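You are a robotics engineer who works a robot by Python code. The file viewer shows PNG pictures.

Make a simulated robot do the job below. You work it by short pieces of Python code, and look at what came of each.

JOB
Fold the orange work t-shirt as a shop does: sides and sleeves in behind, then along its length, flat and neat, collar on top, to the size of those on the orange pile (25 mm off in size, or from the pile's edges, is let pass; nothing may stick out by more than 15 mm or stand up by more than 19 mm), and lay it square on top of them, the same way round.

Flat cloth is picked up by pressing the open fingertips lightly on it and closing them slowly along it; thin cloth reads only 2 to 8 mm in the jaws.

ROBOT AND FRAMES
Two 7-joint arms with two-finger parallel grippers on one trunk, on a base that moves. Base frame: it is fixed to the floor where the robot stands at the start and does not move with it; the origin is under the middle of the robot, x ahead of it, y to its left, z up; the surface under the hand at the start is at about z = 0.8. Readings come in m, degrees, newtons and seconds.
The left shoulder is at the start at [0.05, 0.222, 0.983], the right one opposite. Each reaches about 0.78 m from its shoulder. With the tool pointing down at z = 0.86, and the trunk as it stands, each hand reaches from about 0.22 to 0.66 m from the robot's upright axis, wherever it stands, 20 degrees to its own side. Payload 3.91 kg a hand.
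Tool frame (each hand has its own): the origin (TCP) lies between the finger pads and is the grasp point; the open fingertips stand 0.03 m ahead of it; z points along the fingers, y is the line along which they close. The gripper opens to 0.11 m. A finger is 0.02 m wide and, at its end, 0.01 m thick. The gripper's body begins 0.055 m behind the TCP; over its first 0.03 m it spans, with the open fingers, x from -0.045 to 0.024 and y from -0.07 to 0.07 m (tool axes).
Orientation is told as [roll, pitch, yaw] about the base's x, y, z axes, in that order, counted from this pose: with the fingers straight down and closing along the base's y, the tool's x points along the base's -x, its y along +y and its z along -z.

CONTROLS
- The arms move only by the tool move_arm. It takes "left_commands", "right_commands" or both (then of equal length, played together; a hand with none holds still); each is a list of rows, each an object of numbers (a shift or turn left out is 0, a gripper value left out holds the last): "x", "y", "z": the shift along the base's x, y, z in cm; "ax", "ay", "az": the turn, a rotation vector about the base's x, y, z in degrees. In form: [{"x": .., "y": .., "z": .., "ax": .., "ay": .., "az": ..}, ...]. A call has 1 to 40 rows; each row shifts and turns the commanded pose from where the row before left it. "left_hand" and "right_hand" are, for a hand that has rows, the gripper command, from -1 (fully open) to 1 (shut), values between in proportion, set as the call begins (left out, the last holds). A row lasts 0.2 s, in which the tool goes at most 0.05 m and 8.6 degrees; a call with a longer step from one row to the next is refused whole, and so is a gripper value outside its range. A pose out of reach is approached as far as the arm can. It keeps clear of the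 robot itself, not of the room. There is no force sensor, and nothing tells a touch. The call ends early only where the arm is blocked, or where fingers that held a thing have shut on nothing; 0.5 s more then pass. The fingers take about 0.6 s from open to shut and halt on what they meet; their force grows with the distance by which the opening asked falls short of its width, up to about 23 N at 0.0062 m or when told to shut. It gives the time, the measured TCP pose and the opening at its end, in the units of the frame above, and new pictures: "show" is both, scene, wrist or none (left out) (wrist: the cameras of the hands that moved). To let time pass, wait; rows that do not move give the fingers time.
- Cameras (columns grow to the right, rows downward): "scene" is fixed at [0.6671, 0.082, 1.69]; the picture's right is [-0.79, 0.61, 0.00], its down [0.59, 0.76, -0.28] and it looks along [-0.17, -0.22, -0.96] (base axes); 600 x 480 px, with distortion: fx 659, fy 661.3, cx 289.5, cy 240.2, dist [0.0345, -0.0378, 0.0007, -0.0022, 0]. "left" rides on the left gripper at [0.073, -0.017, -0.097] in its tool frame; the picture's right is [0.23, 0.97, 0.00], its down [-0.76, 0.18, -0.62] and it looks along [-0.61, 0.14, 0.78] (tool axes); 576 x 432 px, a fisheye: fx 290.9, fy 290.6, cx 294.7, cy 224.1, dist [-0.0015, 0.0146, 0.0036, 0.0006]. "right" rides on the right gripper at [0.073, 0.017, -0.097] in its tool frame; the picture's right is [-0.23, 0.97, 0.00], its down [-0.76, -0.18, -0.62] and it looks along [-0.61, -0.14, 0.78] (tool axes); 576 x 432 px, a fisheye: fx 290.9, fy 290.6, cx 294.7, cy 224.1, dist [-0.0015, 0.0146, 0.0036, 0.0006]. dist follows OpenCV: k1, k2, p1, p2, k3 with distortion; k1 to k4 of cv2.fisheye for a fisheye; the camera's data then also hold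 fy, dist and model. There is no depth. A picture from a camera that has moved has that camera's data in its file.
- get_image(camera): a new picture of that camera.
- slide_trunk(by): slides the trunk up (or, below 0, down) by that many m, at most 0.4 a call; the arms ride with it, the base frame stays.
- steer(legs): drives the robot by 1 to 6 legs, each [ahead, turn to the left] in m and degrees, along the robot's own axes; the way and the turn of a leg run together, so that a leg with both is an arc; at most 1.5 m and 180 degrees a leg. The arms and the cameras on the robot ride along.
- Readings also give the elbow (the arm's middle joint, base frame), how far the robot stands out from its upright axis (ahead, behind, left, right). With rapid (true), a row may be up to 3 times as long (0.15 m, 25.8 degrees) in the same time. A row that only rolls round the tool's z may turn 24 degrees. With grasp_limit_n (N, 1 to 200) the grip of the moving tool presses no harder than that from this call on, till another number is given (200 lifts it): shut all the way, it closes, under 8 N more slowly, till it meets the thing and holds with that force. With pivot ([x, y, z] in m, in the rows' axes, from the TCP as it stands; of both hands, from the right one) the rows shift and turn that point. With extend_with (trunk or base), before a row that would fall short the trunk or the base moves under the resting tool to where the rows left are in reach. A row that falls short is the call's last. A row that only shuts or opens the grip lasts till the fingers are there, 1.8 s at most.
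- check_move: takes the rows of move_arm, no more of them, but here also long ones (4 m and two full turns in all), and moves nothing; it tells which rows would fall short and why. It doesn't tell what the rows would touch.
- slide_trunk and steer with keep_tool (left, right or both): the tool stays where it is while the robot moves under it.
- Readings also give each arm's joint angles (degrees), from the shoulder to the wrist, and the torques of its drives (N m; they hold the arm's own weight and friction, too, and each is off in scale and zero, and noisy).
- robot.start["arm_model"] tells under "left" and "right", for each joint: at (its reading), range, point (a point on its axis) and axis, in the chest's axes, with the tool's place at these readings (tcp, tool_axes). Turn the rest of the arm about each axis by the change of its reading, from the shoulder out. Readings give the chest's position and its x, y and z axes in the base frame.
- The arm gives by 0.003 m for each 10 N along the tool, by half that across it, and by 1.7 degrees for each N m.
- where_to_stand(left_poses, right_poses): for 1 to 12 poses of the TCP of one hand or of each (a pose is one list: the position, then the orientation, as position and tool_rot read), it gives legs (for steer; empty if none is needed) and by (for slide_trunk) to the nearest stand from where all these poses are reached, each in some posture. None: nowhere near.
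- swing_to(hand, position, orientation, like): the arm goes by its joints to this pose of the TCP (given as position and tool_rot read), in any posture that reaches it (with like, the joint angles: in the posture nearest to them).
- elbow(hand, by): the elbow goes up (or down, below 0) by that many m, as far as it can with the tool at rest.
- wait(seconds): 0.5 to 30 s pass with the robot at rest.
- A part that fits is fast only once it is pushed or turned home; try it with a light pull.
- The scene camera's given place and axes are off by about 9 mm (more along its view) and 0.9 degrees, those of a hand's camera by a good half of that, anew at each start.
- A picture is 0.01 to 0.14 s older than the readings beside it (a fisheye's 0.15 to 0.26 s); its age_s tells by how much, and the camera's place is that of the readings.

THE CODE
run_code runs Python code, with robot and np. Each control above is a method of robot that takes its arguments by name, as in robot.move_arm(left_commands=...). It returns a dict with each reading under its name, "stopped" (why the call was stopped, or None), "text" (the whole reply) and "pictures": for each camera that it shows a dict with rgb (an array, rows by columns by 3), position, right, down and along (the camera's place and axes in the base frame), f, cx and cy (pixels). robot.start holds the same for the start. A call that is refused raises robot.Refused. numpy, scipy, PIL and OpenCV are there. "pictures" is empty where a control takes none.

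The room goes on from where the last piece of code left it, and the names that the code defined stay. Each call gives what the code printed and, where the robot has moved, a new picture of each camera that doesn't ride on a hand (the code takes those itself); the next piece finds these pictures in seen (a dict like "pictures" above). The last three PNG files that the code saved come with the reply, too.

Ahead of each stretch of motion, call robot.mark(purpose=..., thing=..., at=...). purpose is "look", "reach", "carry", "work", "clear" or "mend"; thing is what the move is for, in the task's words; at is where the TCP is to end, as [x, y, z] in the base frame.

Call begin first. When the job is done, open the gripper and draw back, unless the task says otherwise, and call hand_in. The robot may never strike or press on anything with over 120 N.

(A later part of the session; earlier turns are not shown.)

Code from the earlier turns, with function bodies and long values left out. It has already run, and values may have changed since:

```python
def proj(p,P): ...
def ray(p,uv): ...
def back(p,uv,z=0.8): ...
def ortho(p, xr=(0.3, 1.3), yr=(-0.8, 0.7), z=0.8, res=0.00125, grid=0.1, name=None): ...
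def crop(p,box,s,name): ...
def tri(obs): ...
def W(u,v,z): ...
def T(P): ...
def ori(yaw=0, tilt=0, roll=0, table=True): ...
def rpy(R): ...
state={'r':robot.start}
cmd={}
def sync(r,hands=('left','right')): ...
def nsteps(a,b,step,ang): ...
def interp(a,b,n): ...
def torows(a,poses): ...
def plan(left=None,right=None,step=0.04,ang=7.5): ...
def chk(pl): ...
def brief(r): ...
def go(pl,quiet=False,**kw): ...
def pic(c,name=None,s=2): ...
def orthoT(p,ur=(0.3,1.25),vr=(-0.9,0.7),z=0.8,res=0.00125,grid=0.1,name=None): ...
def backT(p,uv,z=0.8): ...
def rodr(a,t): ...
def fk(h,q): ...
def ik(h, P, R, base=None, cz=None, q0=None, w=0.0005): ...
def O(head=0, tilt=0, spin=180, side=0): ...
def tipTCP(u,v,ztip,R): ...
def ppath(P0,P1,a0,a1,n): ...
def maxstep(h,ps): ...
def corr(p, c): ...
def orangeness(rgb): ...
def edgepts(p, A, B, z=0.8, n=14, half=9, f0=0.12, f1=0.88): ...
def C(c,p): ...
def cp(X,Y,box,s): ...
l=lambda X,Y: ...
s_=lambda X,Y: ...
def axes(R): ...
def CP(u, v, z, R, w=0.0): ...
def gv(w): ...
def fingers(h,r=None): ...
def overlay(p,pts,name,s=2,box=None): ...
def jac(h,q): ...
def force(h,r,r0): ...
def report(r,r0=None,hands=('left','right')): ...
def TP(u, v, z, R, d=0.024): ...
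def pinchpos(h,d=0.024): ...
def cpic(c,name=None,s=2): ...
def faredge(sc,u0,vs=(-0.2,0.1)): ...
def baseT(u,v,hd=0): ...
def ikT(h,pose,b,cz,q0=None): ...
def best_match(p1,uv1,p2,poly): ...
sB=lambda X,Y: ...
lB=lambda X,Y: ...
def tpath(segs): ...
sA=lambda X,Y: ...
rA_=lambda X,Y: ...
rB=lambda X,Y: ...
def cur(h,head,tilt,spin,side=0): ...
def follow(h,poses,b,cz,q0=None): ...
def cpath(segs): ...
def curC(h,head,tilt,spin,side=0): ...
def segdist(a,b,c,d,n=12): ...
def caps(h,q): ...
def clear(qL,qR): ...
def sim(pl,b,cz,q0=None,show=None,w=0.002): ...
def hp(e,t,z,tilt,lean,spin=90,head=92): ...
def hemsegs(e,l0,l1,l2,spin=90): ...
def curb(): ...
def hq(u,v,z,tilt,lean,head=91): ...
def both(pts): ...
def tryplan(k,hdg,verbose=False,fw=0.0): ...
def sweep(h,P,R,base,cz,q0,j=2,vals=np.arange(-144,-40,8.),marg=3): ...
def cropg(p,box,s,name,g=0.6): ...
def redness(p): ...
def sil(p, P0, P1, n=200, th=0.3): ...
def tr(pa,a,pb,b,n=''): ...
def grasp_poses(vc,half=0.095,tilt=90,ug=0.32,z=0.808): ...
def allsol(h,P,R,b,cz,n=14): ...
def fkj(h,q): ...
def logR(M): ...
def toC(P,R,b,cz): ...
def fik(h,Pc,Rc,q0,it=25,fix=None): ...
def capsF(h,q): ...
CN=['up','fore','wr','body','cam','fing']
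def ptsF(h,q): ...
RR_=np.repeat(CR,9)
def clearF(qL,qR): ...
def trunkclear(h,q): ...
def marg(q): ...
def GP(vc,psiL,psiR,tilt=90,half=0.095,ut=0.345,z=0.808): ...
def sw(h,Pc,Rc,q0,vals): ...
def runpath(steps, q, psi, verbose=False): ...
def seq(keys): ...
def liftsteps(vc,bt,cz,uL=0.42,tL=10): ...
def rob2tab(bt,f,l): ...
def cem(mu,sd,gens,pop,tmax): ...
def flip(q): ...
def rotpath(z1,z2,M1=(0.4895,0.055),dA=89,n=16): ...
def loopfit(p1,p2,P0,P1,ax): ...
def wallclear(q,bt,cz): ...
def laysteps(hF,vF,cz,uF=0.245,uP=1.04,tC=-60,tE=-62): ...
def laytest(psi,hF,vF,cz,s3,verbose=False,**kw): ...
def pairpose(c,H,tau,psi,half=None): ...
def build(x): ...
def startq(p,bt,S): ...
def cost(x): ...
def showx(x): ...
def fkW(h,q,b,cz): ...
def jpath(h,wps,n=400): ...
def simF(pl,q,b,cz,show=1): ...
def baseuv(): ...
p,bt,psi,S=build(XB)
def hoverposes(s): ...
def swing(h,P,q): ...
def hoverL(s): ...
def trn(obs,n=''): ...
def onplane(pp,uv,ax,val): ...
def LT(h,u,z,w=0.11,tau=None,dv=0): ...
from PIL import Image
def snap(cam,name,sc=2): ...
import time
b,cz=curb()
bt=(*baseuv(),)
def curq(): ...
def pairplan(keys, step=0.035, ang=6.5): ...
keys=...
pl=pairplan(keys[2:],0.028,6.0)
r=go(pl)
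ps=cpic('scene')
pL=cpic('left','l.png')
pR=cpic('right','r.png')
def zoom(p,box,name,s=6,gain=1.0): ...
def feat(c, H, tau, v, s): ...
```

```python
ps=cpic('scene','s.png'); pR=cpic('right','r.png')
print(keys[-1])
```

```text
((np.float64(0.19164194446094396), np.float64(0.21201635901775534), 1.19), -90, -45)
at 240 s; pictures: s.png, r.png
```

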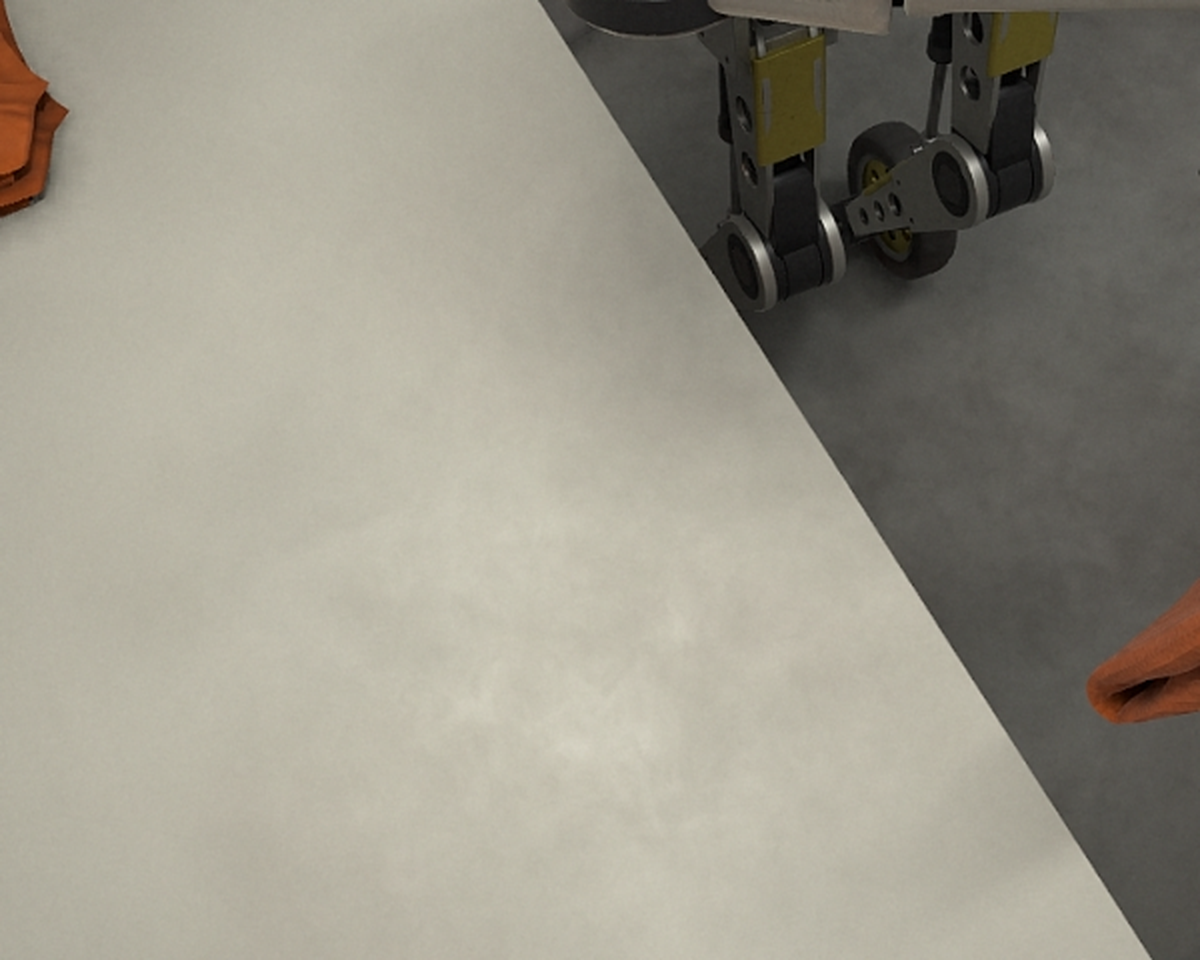

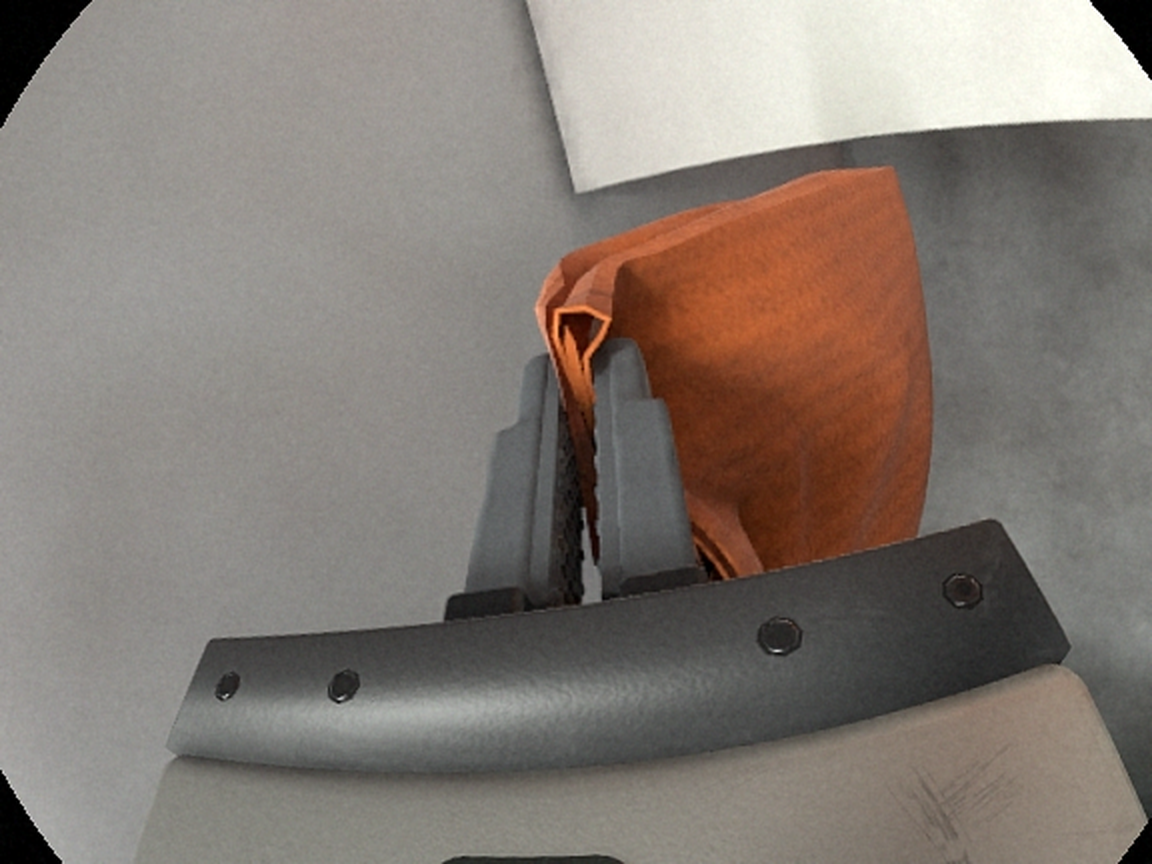

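```python
trn([(ps,(1097,710)),(pR,(893,168))],'fold corner R')
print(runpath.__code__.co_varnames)
import itertools
for hF,vF in ((-9,-0.39),(-12,-0.37),(-15,-0.35),(-6,-0.40),(-9,-0.37)):
    for s3 in (-25,-40,-55):
        print(hF,vF,s3,laytest(psi,hF,vF,1.175,s3),laytest(psi,hF,vF,1.175,s3,uP=1.06))
```

```text
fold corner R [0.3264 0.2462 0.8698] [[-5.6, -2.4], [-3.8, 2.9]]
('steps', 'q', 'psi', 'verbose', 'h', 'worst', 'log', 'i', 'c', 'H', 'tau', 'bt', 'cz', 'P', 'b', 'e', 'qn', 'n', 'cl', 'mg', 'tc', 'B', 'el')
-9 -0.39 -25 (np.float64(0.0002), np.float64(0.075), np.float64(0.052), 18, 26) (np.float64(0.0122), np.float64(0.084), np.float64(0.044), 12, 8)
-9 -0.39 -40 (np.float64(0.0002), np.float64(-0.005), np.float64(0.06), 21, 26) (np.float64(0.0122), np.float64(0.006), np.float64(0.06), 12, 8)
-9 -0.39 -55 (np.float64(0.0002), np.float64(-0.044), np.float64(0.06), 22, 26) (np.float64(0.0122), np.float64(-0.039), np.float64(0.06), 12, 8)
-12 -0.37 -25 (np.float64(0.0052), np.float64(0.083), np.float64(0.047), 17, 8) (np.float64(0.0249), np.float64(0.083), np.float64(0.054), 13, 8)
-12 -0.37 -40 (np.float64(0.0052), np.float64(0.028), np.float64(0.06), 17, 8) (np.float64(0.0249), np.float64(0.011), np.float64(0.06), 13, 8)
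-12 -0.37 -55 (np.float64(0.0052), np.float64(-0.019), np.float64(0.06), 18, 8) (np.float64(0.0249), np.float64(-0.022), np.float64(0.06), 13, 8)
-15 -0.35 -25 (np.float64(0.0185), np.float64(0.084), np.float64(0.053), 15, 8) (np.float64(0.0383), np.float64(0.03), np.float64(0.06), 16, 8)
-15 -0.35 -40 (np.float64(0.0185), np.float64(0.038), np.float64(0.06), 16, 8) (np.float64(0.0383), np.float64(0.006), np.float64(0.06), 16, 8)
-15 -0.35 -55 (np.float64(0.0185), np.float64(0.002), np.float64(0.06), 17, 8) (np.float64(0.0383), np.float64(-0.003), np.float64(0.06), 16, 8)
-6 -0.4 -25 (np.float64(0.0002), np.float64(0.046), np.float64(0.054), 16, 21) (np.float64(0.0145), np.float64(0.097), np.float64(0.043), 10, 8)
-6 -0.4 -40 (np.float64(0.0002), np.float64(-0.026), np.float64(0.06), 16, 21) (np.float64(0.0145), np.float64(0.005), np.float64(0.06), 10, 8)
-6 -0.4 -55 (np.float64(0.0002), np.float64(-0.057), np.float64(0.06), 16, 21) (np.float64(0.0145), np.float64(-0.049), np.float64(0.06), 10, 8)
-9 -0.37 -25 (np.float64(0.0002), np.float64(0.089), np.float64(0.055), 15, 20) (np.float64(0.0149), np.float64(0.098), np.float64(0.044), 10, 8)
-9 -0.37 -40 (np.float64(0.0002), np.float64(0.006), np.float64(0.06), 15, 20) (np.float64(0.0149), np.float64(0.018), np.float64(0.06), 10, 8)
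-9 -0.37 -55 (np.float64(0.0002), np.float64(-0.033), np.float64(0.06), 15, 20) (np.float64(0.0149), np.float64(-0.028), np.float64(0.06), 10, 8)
at 240 s; pictures: none, as the robot has not moved
```

```python
q=curq(); b,cz=curb()
qq=q['right'].copy()
for s3 in range(-90,11,10):
    qq[2]=s3
    qq,e=fik('right',*toC(*cmd['right'],b,cz),qq,60,fix=2)
    pts=fkj('right',qq)[2]
    P=ptsF('right',qq)
    print(s3,qq.round(0).tolist(),round(e,4),'elbow',(np.array(pts[3])+[0,0,cz]).round(3),'right ext',round(float(-(P[:,1]-RR_).min()),3),'trunk',round(trunkclear('right',qq),3))
print(CN,RR_[::9])
for s3 in (0,-10,-18,-25): print(s3,laytest(psi,-9,-0.39,1.175,s3,uP=1.035))
```

```text
-90 [112.0, 36.0, -90.0, 94.0, 64.0, -86.0, -35.0] 0.0001 elbow [ 0.283 -0.383  1.268] right ext 0.438 trunk 0.257
-80 [105.0, 36.0, -80.0, 93.0, 59.0, -91.0, -38.0] 0.0 elbow [ 0.294 -0.381  1.241] right ext 0.436 trunk 0.262
-70 [97.0, 34.0, -70.0, 93.0, 53.0, -96.0, -41.0] 0.0 elbow [ 0.303 -0.375  1.214] right ext 0.43 trunk 0.266
-60 [91.0, 32.0, -60.0, 93.0, 46.0, -101.0, -45.0] 0.0 elbow [ 0.312 -0.364  1.186] right ext 0.419 trunk 0.267
-50 [84.0, 28.0, -50.0, 93.0, 38.0, -106.0, -51.0] 0.0 elbow [ 0.321 -0.347  1.158] right ext 0.402 trunk 0.266
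-40 [78.0, 22.0, -40.0, 93.0, 29.0, -111.0, -58.0] 0.0 elbow [ 0.327 -0.323  1.131] right ext 0.378 trunk 0.259
-30 [73.0, 15.0, -30.0, 93.0, 17.0, -114.0, -67.0] 0.0001 elbow [ 0.332 -0.291  1.105] right ext 0.346 trunk 0.247
-20 [68.0, 7.0, -20.0, 93.0, 4.0, -114.0, -77.0] 0.0077 elbow [ 0.332 -0.251  1.082] right ext 0.306 trunk 0.23
-10 [66.0, -3.0, -10.0, 93.0, -11.0, -114.0, -89.0] 0.0052 elbow [ 0.329 -0.202  1.07 ] right ext 0.277 trunk 0.209
0 [65.0, -14.0, 0.0, 94.0, -25.0, -112.0, -100.0] 0.0001 elbow [ 0.321 -0.153  1.071] right ext 0.277 trunk 0.186
10 [67.0, -22.0, 10.0, 93.0, -35.0, -107.0, -109.0] 0.006 elbow [ 0.312 -0.114  1.082] right ext 0.277 trunk 0.167
['up', 'fore', 'wr', 'body', 'cam', 'fing'] [0.055 0.048 0.045 0.038 0.022 0.02 ]
0 (np.float64(0.0002), np.float64(0.098), np.float64(0.045), 9, 32)
-10 (np.float64(0.0002), np.float64(0.098), np.float64(0.038), 18, 32)
-18 (np.float64(0.0002), np.float64(0.098), np.float64(0.045), 18, 32)
-25 (np.float64(0.0002), np.float64(0.063), np.float64(0.055), 18, 32)
at 240 s; pictures: none, as the robot has not moved
```

```python
def elbscan(P,q,b,cz,rng=range(-90,1,10)):
    qq=q['right'].copy(); qq,e=fik('right',*toC(*P['right'],b,cz),qq,60)
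    for s3 in rng:
        qq[2]=s3
        qq,e=fik('right',*toC(*P['right'],b,cz),qq,60,fix=2)
        pts=fkj('right',qq)[2]; Pp=ptsF('right',qq)
        print(s3,qq.round(0).tolist(),round(e,4),'elbow',(np.array(pts[3])+[0,0,cz]).round(3),'right ext',round(float(-(Pp[:,1]-RR_).min()),3))
for f,tau in ((0.62,-65),(0.60,-65),(0.62,-75)):
    print(f,tau); elbscan(pairpose((*rob2tab(bt,f,-0.09),1.19),-90,tau,psi,0.104),q,b,cz,range(-90,1,15))
```

```text
0.62 -65
-90 [104.0, 40.0, -90.0, 99.0, 40.0, -74.0, -23.0] 0.0 elbow [ 0.284 -0.397  1.234] right ext 0.452
-75 [93.0, 39.0, -75.0, 99.0, 34.0, -80.0, -30.0] 0.0001 elbow [ 0.294 -0.393  1.192] right ext 0.448
-60 [82.0, 35.0, -60.0, 99.0, 27.0, -85.0, -38.0] 0.0001 elbow [ 0.303 -0.379  1.149] right ext 0.434
-45 [72.0, 28.0, -45.0, 99.0, 18.0, -89.0, -49.0] 0.0001 elbow [ 0.31  -0.351  1.105] right ext 0.406
-30 [63.0, 18.0, -30.0, 99.0, 7.0, -92.0, -62.0] 0.0 elbow [ 0.314 -0.305  1.062] right ext 0.36
-15 [57.0, 4.0, -15.0, 99.0, -7.0, -92.0, -78.0] 0.0 elbow [ 0.311 -0.237  1.031] right ext 0.292
0 [55.0, -13.0, 0.0, 99.0, -21.0, -88.0, -94.0] 0.0 elbow [ 0.3   -0.156  1.025] right ext 0.277
0.6 -65
-90 [105.0, 42.0, -90.0, 104.0, 40.0, -77.0, -21.0] 0.0 elbow [ 0.277 -0.406  1.235] right ext 0.461
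-75 [93.0, 41.0, -75.0, 104.0, 35.0, -83.0, -28.0] 0.0001 elbow [ 0.288 -0.402  1.193] right ext 0.457
-60 [82.0, 37.0, -60.0, 104.0, 28.0, -88.0, -37.0] 0.0001 elbow [ 0.297 -0.388  1.149] right ext 0.443
-45 [71.0, 30.0, -45.0, 104.0, 19.0, -92.0, -47.0] 0.0001 elbow [ 0.305 -0.36   1.103] right ext 0.415
-30 [62.0, 19.0, -30.0, 104.0, 8.0, -95.0, -61.0] 0.0 elbow [ 0.309 -0.312  1.057] right ext 0.367
-15 [56.0, 4.0, -15.0, 104.0, -7.0, -96.0, -78.0] 0.0 elbow [ 0.307 -0.238  1.023] right ext 0.293
0 [53.0, -14.0, 0.0, 104.0, -23.0, -91.0, -96.0] 0.0 elbow [ 0.294 -0.149  1.018] right ext 0.277
0.62 -75
-90 [100.0, 42.0, -90.0, 104.0, 26.0, -73.0, -14.0] 0.0 elbow [ 0.281 -0.407  1.215] right ext 0.462
-75 [88.0, 41.0, -75.0, 104.0, 21.0, -76.0, -22.0] 0.0002 elbow [ 0.288 -0.402  1.172] right ext 0.457
-60 [77.0, 37.0, -60.0, 104.0, 16.0, -79.0, -32.0] 0.0001 elbow [ 0.293 -0.388  1.128] right ext 0.443
-45 [66.0, 30.0, -45.0, 104.0, 9.0, -82.0, -43.0] 0.0001 elbow [ 0.297 -0.361  1.082] right ext 0.416
-30 [57.0, 20.0, -30.0, 104.0, 0.0, -83.0, -57.0] 0.0001 elbow [ 0.298 -0.313  1.036] right ext 0.368
-15 [51.0, 4.0, -15.0, 104.0, -11.0, -81.0, -74.0] 0.0001 elbow [ 0.293 -0.24   1.002] right ext 0.295
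0 [49.0, -14.0, 0.0, 104.0, -21.0, -76.0, -93.0] 0.0001 elbow [ 0.28  -0.151  0.998] right ext 0.277
at 240 s; pictures: none, as the robot has not moved
```

```python
HALF=0.104
KC=((*rob2tab(bt,0.61,-0.09),1.19),-90,-62)
P=pairpose(*KC,psi)
pl=plan(left=[P['left']],right=[P['right']],step=0.02,ang=5)
chk(pl)
robot.mark(purpose='carry',thing='folded orange work t-shirt',at=list(map(float,pl['right'][-1][0])))
r=go(pl); print(r['right_elbow'])
by=1.04-r['right_elbow'][2]
r=robot.elbow(hand='right',by=float(by)); brief(r); print(r['text'][:300]); print(r['right_elbow'],r['stands out'])
state['r']=r; report(r)
pL=cpic('left','l.png'); pR=cpic('right','r.png')
```

```text
4 rows: every row is in reach
t 241.2 stopped None base [-0.0196, -0.3543, 74.6] chest z 1.1742
  left uvz [0.0847 0.2271 1.1982] rot [64.0, -9.0, -26.7] w 0.006 q [101.2, 25.2, -83.8, 98.3, 45.0, -66.9, -13.6] tq [10.16, 0.52, 7.63, -1.61, -0.74, 0.63, -0.16]
  right uvz [0.2947 0.2264 1.1978] rot [-62.4, 7.0, 158.1] w 0.0062 q [108.5, 40.3, -93.3, 99.6, 45.7, -75.4, -22.9] tq [12.81, -0.36, 7.74, -2.34, -1.07, 0.23, -0.08]
[0.439, -0.19, 1.249]
t 243.5 stopped None base [-0.0195, -0.3543, 74.6] chest z 1.1751
  left uvz [0.0856 0.2272 1.1983] rot [63.6, -9.0, -26.6] w 0.006 q [102.1, 25.1, -84.9, 98.0, 45.7, -66.4, -13.0] tq [9.58, 0.85, 7.45, -1.76, -0.77, 0.57, -0.2]
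  right uvz [0.2946 0.2262 1.1974] rot [-62.6, 7.2, 158.2] w 0.0062 q [59.9, 9.0, -19.7, 99.9, -1.1, -97.5, -73.4] tq [14.27, -0.18, 2.74, 3.41, -0.62, 0.99, 0.05]
time_s: 243.5
left_position: [0.1186, 0.2118, 1.1983]
left_tool_rot: [63.6, -9.0, -26.6]
left_width: 0.006
left_joint angles: [102.1, 25.1, -84.9, 98.0, 45.7, -66.4, -13.0]
left_joint torques: [9.58, 0.85, 7.45, -1.76, -0.77, 0.57, -0.2]
left_elbow: [-0.254, 0.043, 1.235]
right_position: [0.3251, 0.
[0.317, -0.118, 1.043] [0.64, 0.29, 0.39, 0.32]
left err mm [0.6 0.3 0.4] w 0.006 F    right err mm [ 0.1 -0.3 -0.8] w 0.0062 F
at 244 s; pictures: scene, l.png, r.png
```

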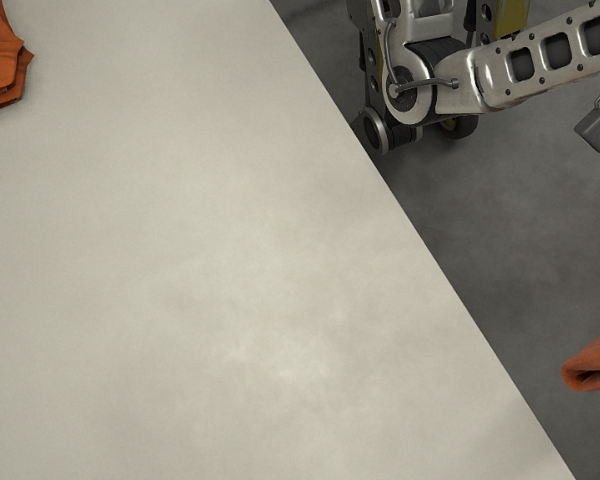

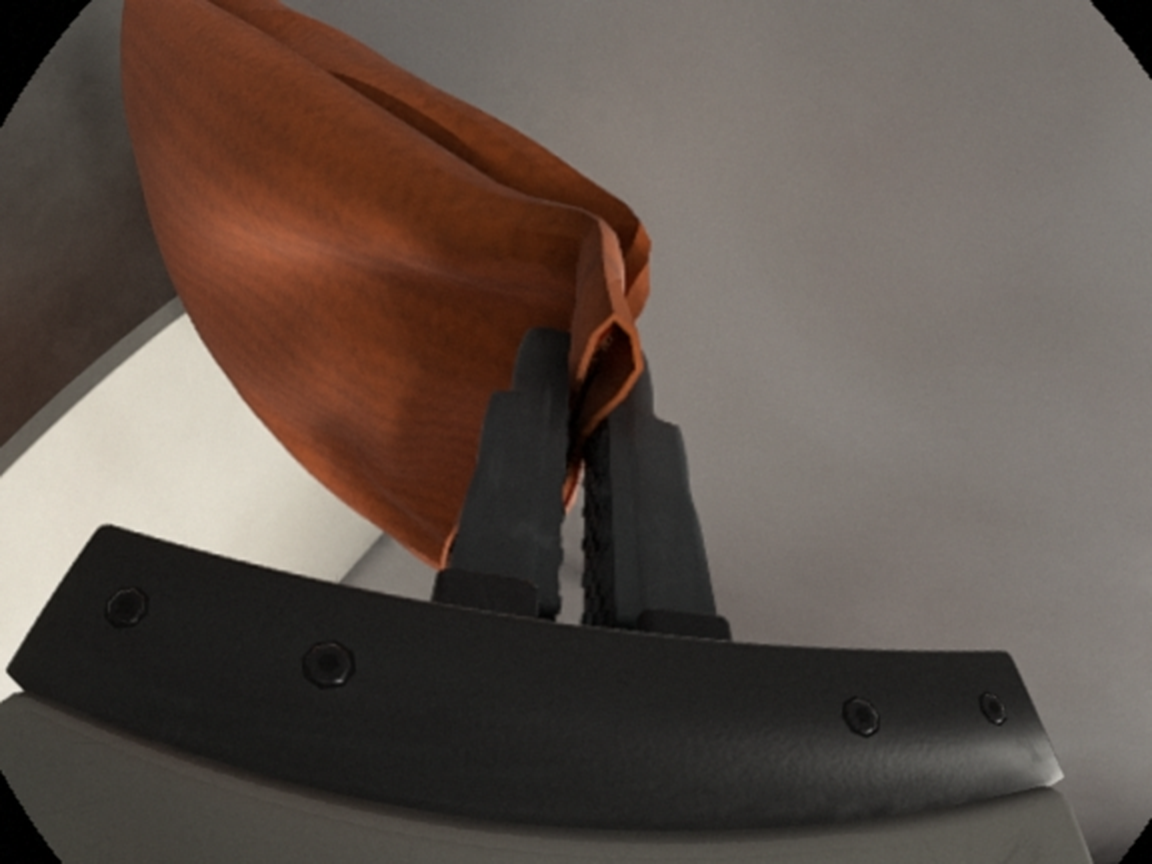

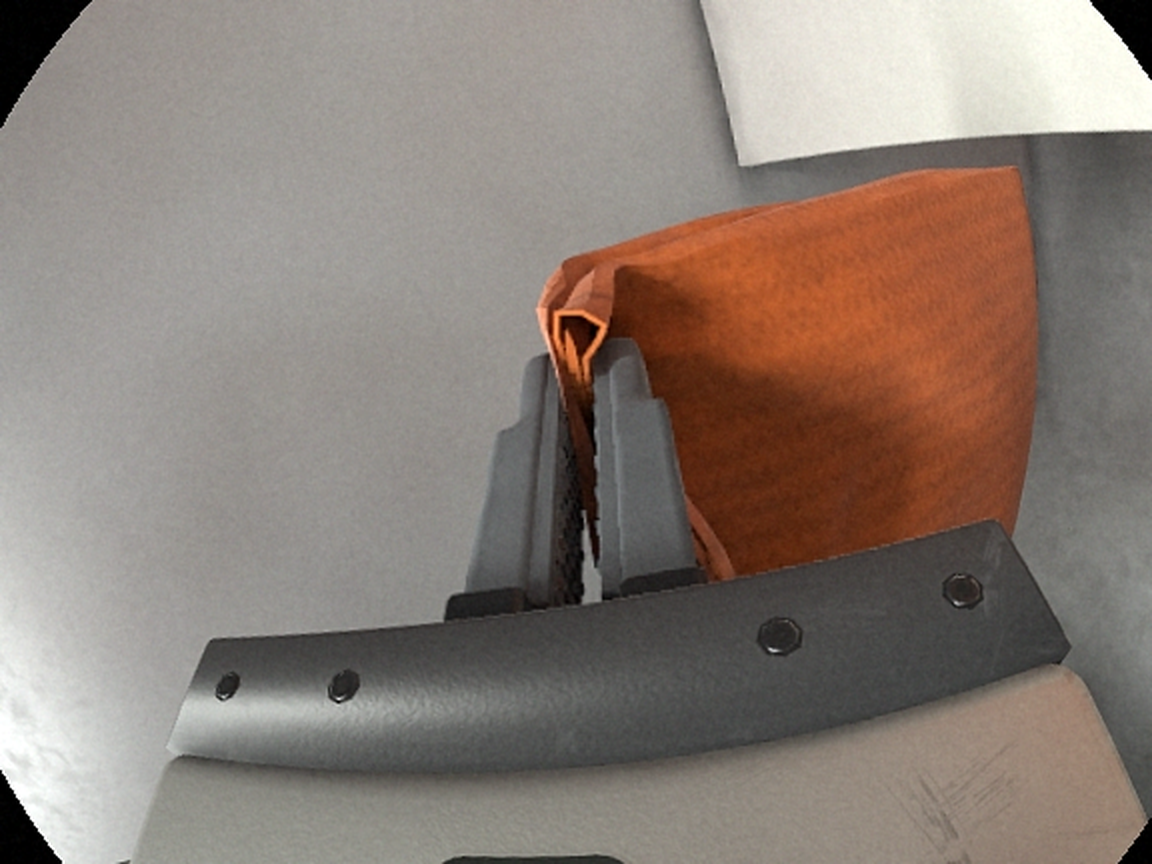

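```python
ps=cpic('scene'); pR=cpic('right')
zoom(ps,(1080,650,1200,810),'a.png',10); zoom(pR,(900,110,1100,270),'b.png',10)
print(KC)
```

```text
((np.float64(0.19519406351013902), np.float64(0.24180532426095153), 1.19), -90, -62)
at 247 s; pictures: a.png, b.png
```

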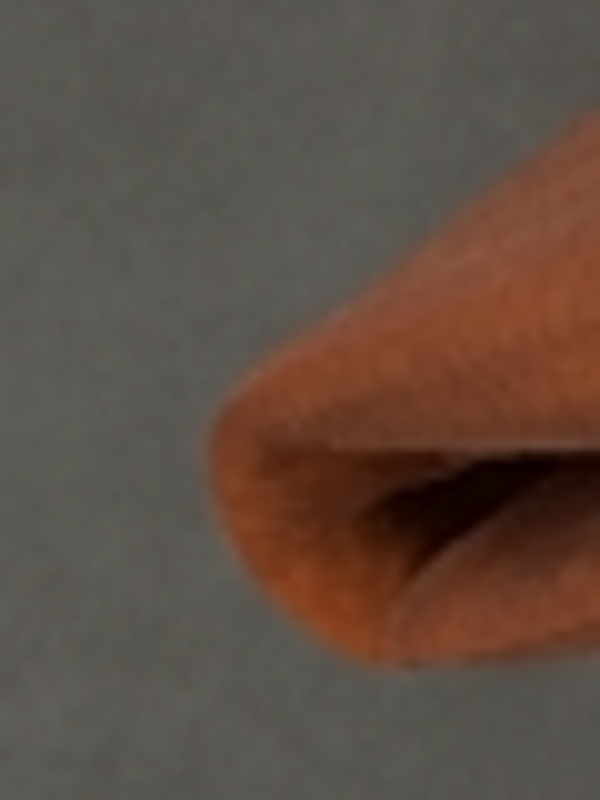

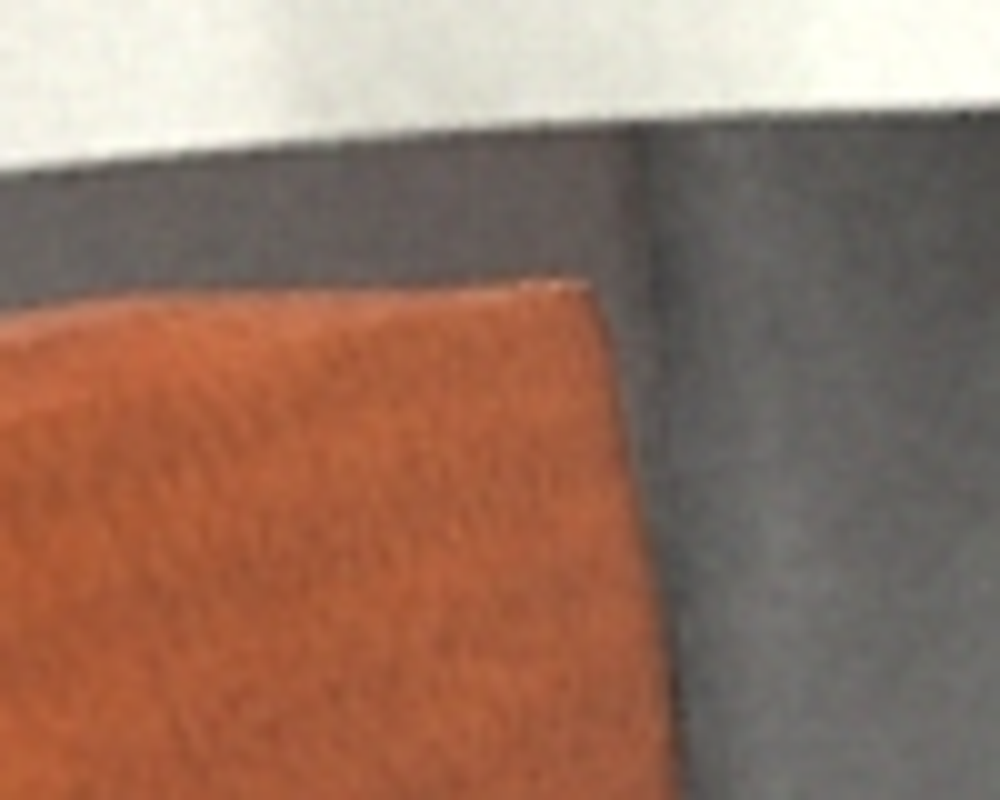

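```python
trn([(ps,(1123,736)),(pR,(1019,167))],'hem-side corner')
for z in (0.87,0.88,0.89,0.90): print(onplane(ps,(1132,764),2,z))
for uF in (0.215,0.225,0.235):
    print(uF,[laytest(psi,-9,-0.39,1.175,-19,uF=uF,uP=uP) for uP in (1.025,1.035,1.045)])
```

```text
hem-side corner [0.3343 0.2665 0.9072] [[-2.1, -0.6], [-1.4, 1.3]]
[0.323  0.2887 0.87  ]
[0.3269 0.2874 0.88  ]
[0.3308 0.286  0.89  ]
[0.3348 0.2847 0.9   ]
0.215 [(np.float64(0.0073), np.float64(0.094), np.float64(0.048), 13, 8), (np.float64(0.0172), np.float64(0.093), np.float64(0.048), 13, 8), (np.float64(0.027), np.float64(0.093), np.float64(0.05), 13, 8)]
0.225 [(np.float64(0.0002), np.float64(0.094), np.float64(0.046), 18, 19), (np.float64(0.0073), np.float64(0.094), np.float64(0.045), 13, 8), (np.float64(0.0172), np.float64(0.093), np.float64(0.045), 13, 8)]
0.235 [(np.float64(0.0002), np.float64(0.094), np.float64(0.05), 18, 32), (np.float64(0.0002), np.float64(0.094), np.float64(0.042), 18, 19), (np.float64(0.0073), np.float64(0.094), np.float64(0.041), 13, 8)]
at 247 s; pictures: none, as the robot has not moved
```

```python
for vF in (-0.39,-0.41,-0.43):
    for hF in (-6,-9,-12,-15):
        print(vF,hF,[tuple(float(x) for x in laytest(psi,hF,vF,cz_,-19,uF=0.23,uP=1.04)) for cz_ in (1.175,1.15)])
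```

```text
-0.39 -6 [(0.0122, 0.094, 0.042, 9.0, 8.0), (0.0117, 0.094, 0.023, 9.0, 8.0)]
-0.39 -9 [(0.0073, 0.094, 0.043, 13.0, 8.0), (0.0069, 0.094, 0.025, 14.0, 8.0)]
-0.39 -12 [(0.019, 0.083, 0.047, 15.0, 8.0), (0.0186, 0.083, 0.027, 15.0, 8.0)]
-0.39 -15 [(0.0308, 0.052, 0.052, 12.0, 8.0), (0.0304, 0.052, 0.032, 12.0, 8.0)]
-0.41 -6 [(0.0045, 0.094, 0.042, 11.0, 8.0), (0.004, 0.094, 0.022, 11.0, 9.0)]
-0.41 -9 [(0.0069, 0.086, 0.043, 16.0, 8.0), (0.0065, 0.086, 0.023, 16.0, 8.0)]
-0.41 -12 [(0.0186, 0.063, 0.047, 13.0, 8.0), (0.0182, 0.063, 0.025, 13.0, 8.0)]
-0.41 -15 [(0.0303, 0.032, 0.051, 10.0, 8.0), (0.0299, 0.032, 0.03, 10.0, 8.0)]
-0.43 -6 [(0.0002, 0.089, 0.041, 16.0, 19.0), (0.0002, 0.089, 0.019, 14.0, 20.0)]
-0.43 -9 [(0.0071, 0.066, 0.043, 14.0, 8.0), (0.0067, 0.066, 0.021, 14.0, 8.0)]
-0.43 -12 [(0.0188, 0.043, 0.046, 11.0, 8.0), (0.0184, 0.043, 0.024, 11.0, 8.0)]
-0.43 -15 [(0.0305, 0.012, 0.049, 9.0, 8.0), (0.0301, 0.012, 0.028, 9.0, 8.0)]
at 247 s; pictures: none, as the robot has not moved
```

```python
robot.mark(purpose='carry',thing='folded orange work t-shirt',at=list(map(float,W(0.81,-0.68,1.2))))
r=robot.steer(legs=[[-0.07,-89.7]]); sync(r); brief(r); print(baseuv(),r['stands out'],r['text'][:200])
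time.sleep(0.5)
ps=cpic('scene'); pL=cpic('left','l.png'); pR=cpic('right','r.png')
```

```text
t 251.2 stopped None base [-0.0734, -0.3873, -16.4] chest z 1.1751
  left uvz [ 0.5633 -0.4533  1.1983] rot [63.7, -9.1, -117.7] w 0.006 q [102.0, 25.1, -84.9, 98.1, 45.5, -66.4, -12.9] tq [9.95, 0.22, 7.85, -1.96, -0.67, 0.55, -0.22]
  right uvz [ 0.559  -0.662   1.1972] rot [-62.7, 7.3, 66.6] w 0.0062 q [60.0, 9.1, -20.1, 99.7, -1.4, -97.5, -72.9] tq [13.87, -0.16, 3.03, 3.46, -0.56, 0.85, 0.01]
(np.float64(-0.014659679853101541), np.float64(-0.3939212405882736), np.float64(-7.799999999999999)) [0.64, 0.29, 0.39, 0.32] time_s: 251.2
left_position: [0.4892, -0.5324, 1.1983]
left_tool_rot: [63.7, -9.1, -117.7]
left_width: 0.006
left_joint angles: [102.0, 25.1, -84.9, 98.1, 45.5, -66.4, -12.9]
left_joint torques: [9.95
at 252 s; pictures: scene, l.png, r.png
```

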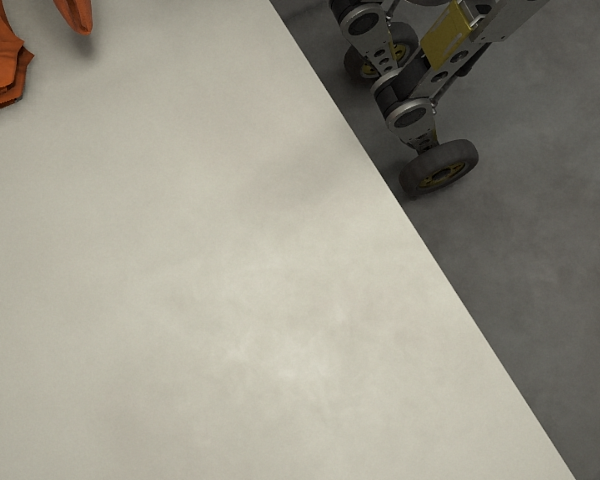

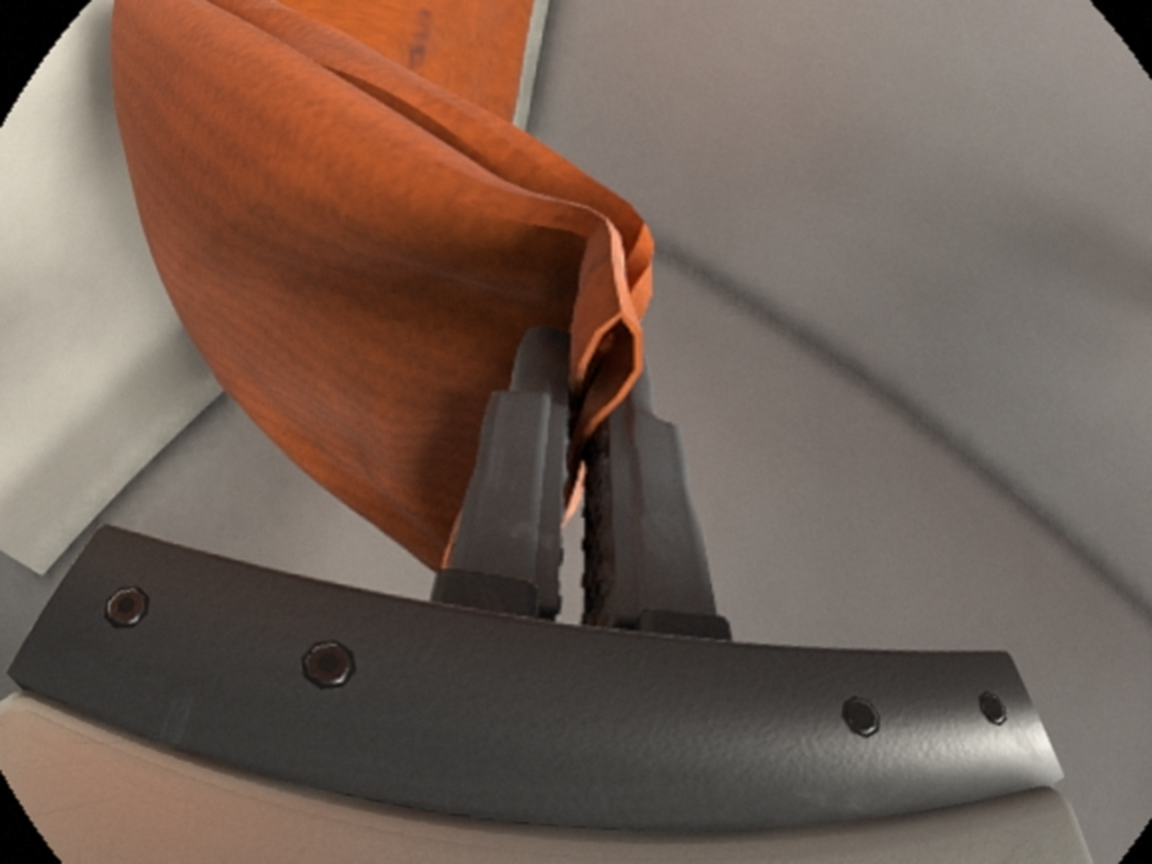

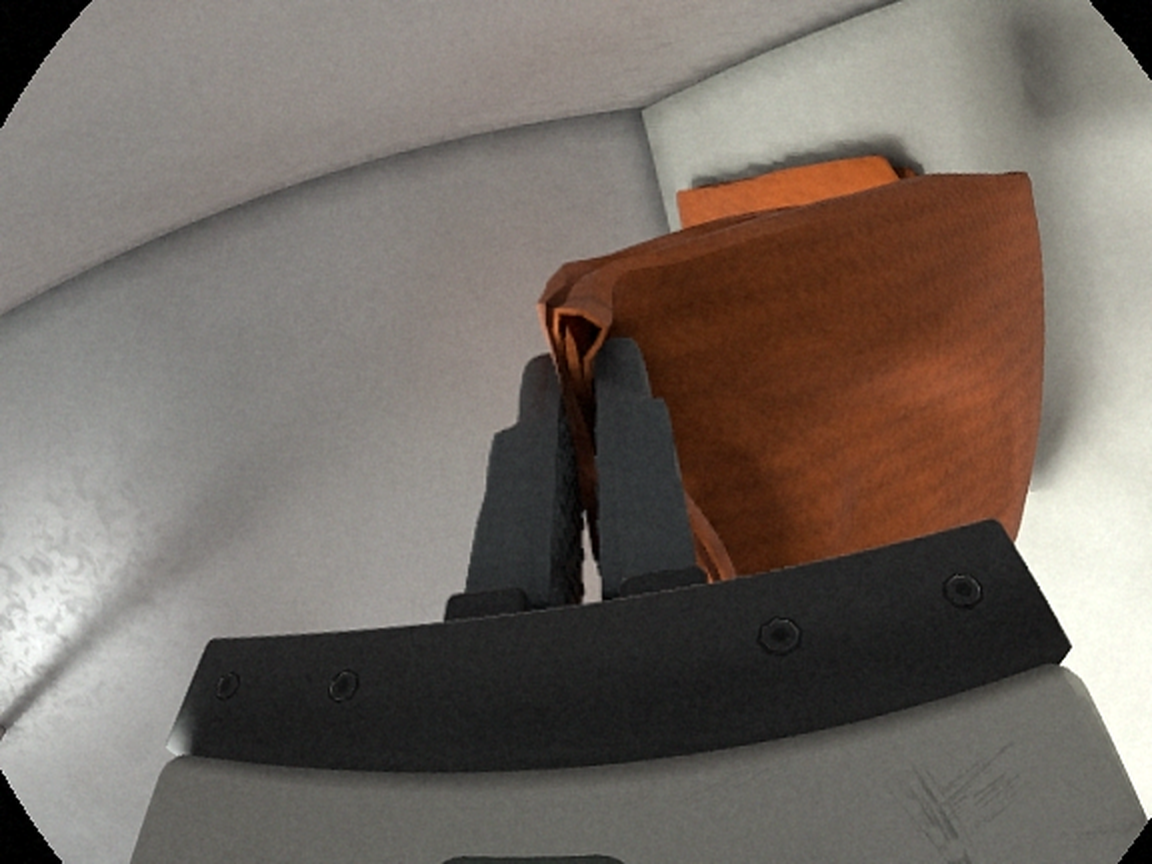

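```python
r=robot.steer(legs=[[0.25,1.8]]); sync(r); brief(r); print(baseuv(),r['stands out'],r['stopped'])
time.sleep(0.8)
ps=cpic('scene'); pL=cpic('left','l.png'); pR=cpic('right','r.png')
for h in ('left','right'): print(h,pinchpos(h,0.018).round(4))
```

```text
t 254.6 stopped None base [0.1631, -0.4508, -14.8] chest z 1.1751
  left uvz [ 0.8054 -0.4665  1.1982] rot [63.7, -9.1, -116.1] w 0.006 q [102.0, 25.1, -84.9, 98.1, 45.5, -66.5, -12.9] tq [9.74, 0.39, 7.82, -2.17, -0.68, 0.65, -0.27]
  right uvz [ 0.8068 -0.675   1.1972] rot [-62.7, 7.3, 68.2] w 0.0062 q [60.0, 9.0, -20.1, 99.7, -1.4, -97.6, -72.9] tq [13.46, -0.39, 3.06, 3.1, -0.6, 0.88, 0.05]
(np.float64(0.2286766985731909), np.float64(-0.42134216206032116), np.float64(-6.200000000000001)) [0.64, 0.29, 0.39, 0.32] None
left [ 0.8204 -0.4726  1.1903]
right [ 0.8221 -0.6797  1.189 ]
at 256 s; pictures: scene, l.png, r.png
```

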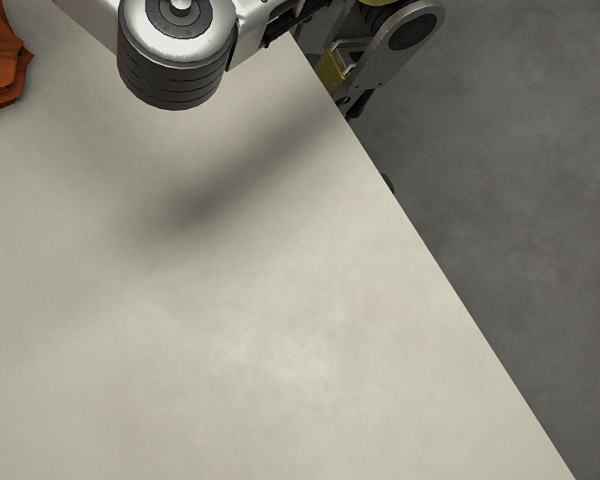

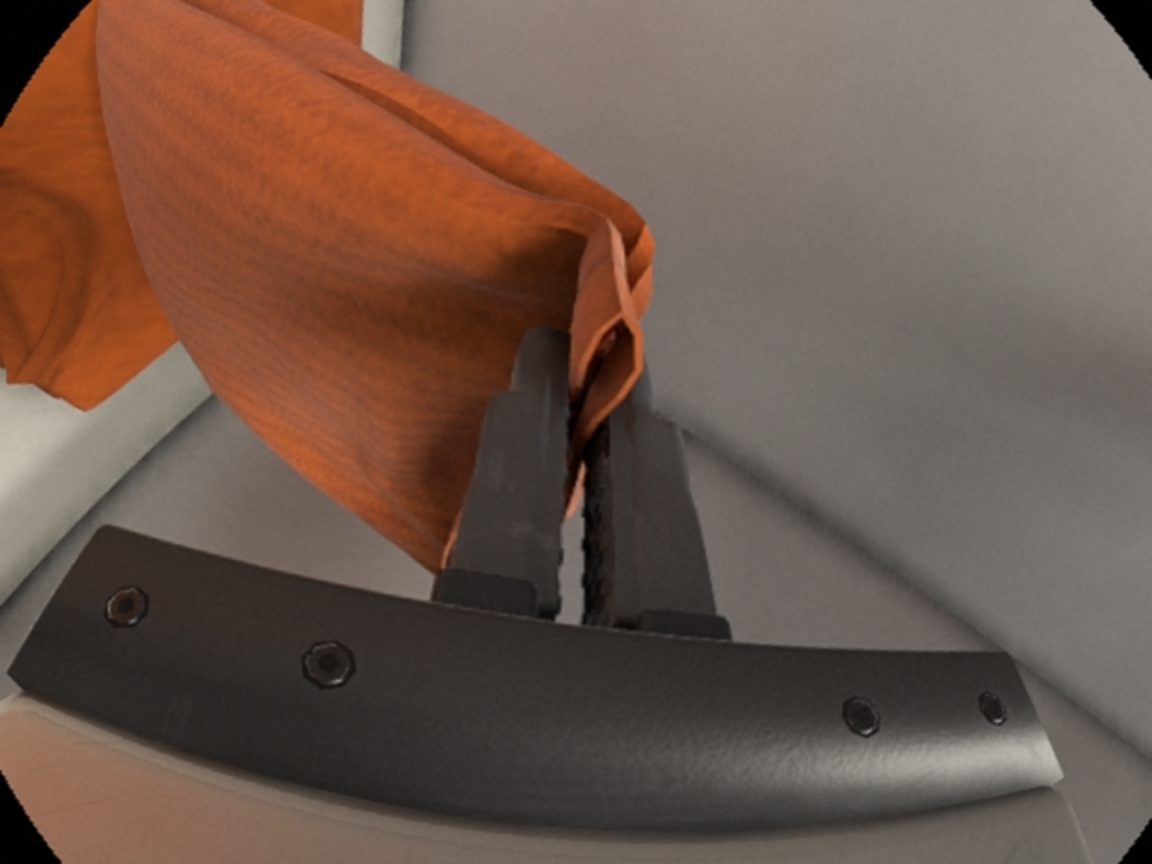

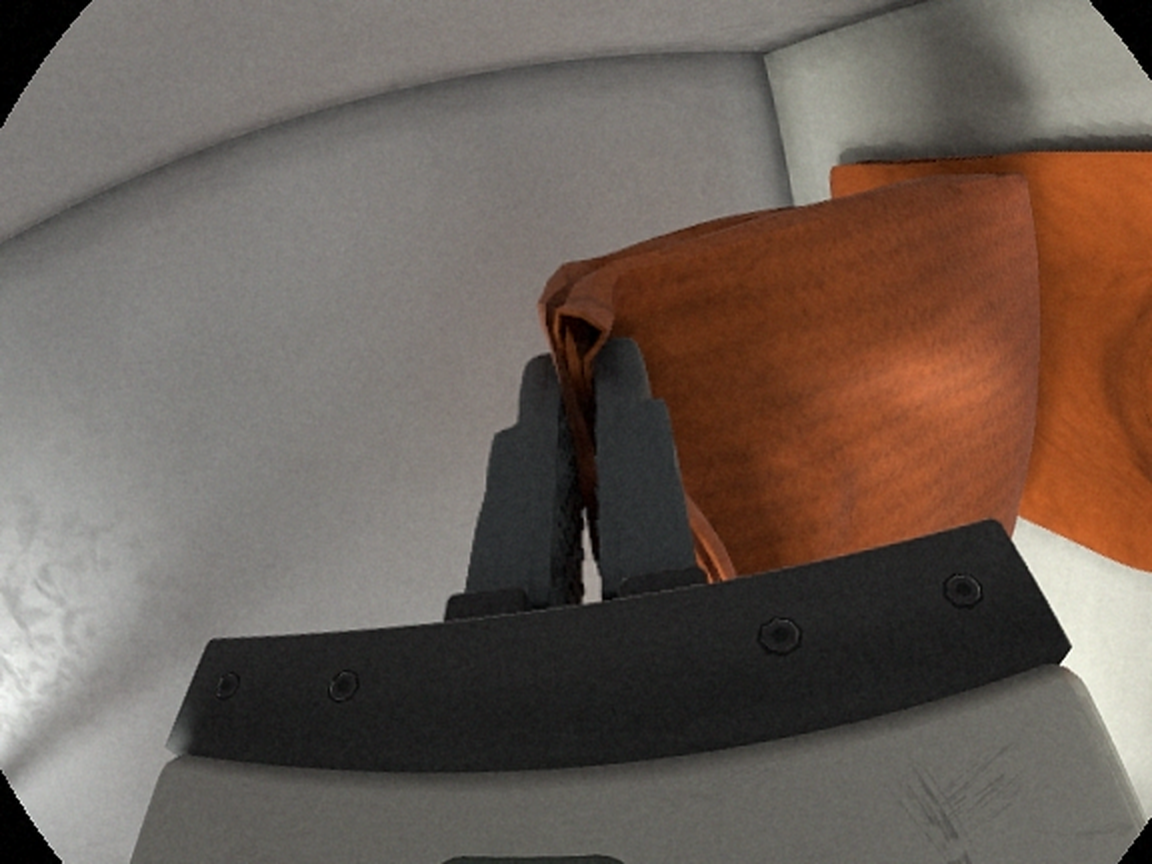

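```python
orthoT(pR,(0.66,1.18),(-0.88,-0.36),0.832,0.0006,0.02,'a.png')
orthoT(pL,(0.66,1.18),(-0.88,-0.36),0.832,0.0006,0.02,'b.png')
print('R far corner',onplane(pR,(832,167),2,0.83),'wall corner',onplane(pR,(765,54),2,0.80))
print('L: right shoulder corner',onplane(pL,(85,410),2,0.828),'far edge',onplane(pL,(361,30),2,0.828))
```

```text
R far corner [ 1.0577 -0.7259  0.83  ] wall corner [ 1.142 -0.852  0.8  ]
L: right shoulder corner [ 0.7459 -0.7238  0.828 ] far edge [ 1.0745 -0.5402  0.828 ]
at 256 s; pictures: a.png, b.png
```

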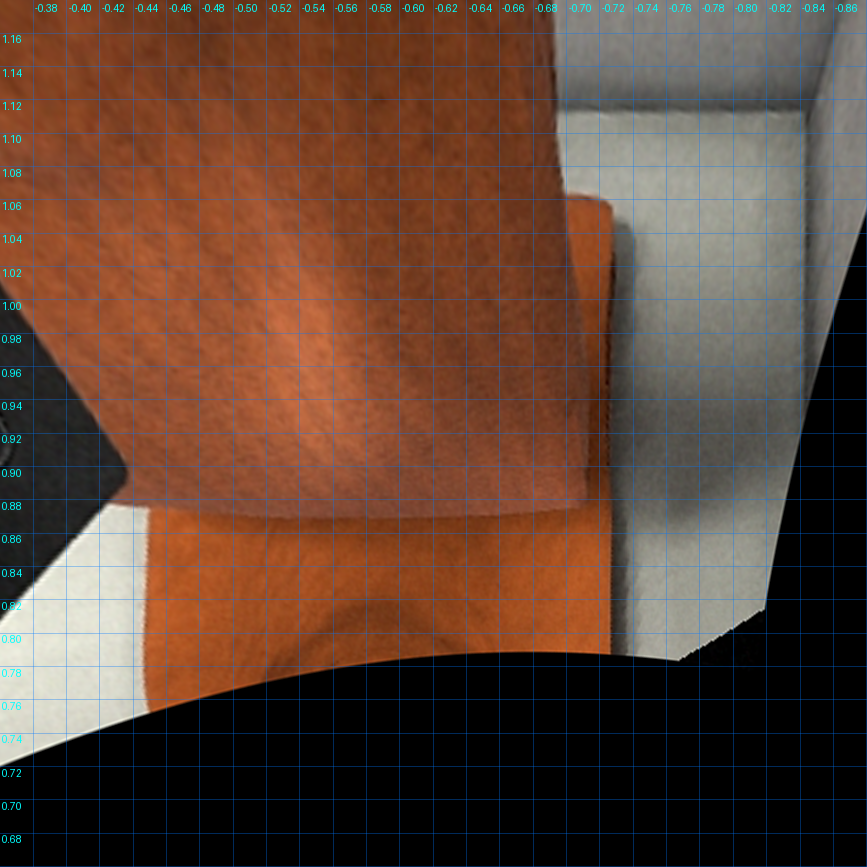

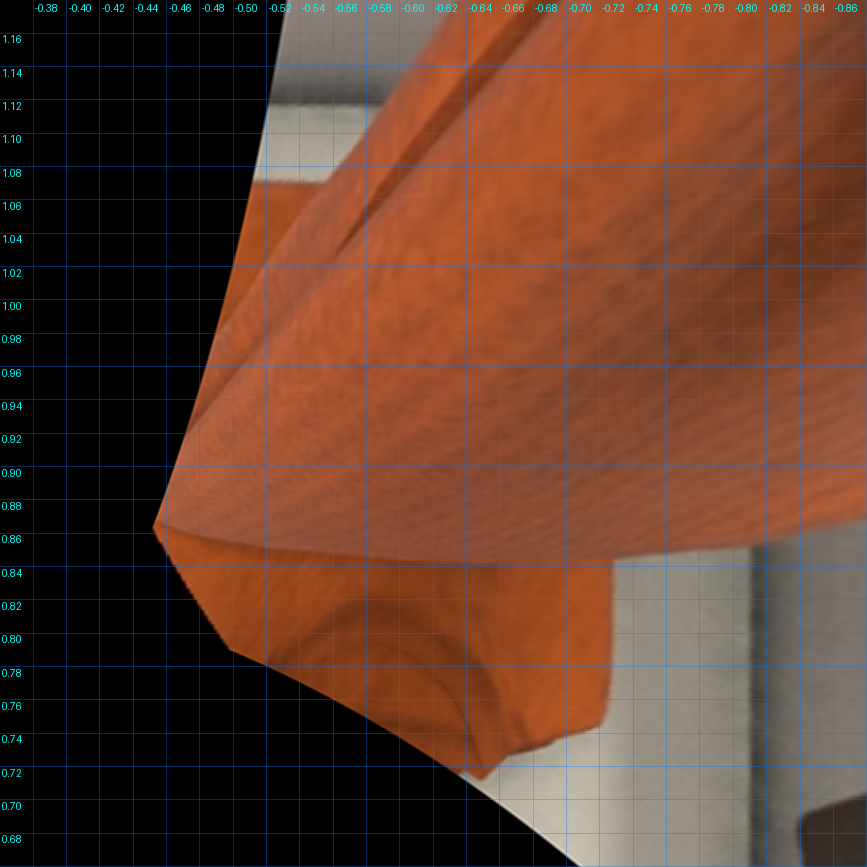

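```python
pL=cpic('left'); pR=cpic('right')
print(T(pL['position']).round(3),T(pR['position']).round(3))
orthoT(pR,(0.76,0.96),(-0.80,-0.38),0.90,0.0005,0.02,'a.png')
orthoT(pL,(0.76,0.96),(-0.80,-0.38),0.90,0.0005,0.02,'b.png')
```

```text
[ 0.746 -0.373  1.216] [ 0.7   -0.724  1.236]
at 259 s; pictures: a.png, b.png
```

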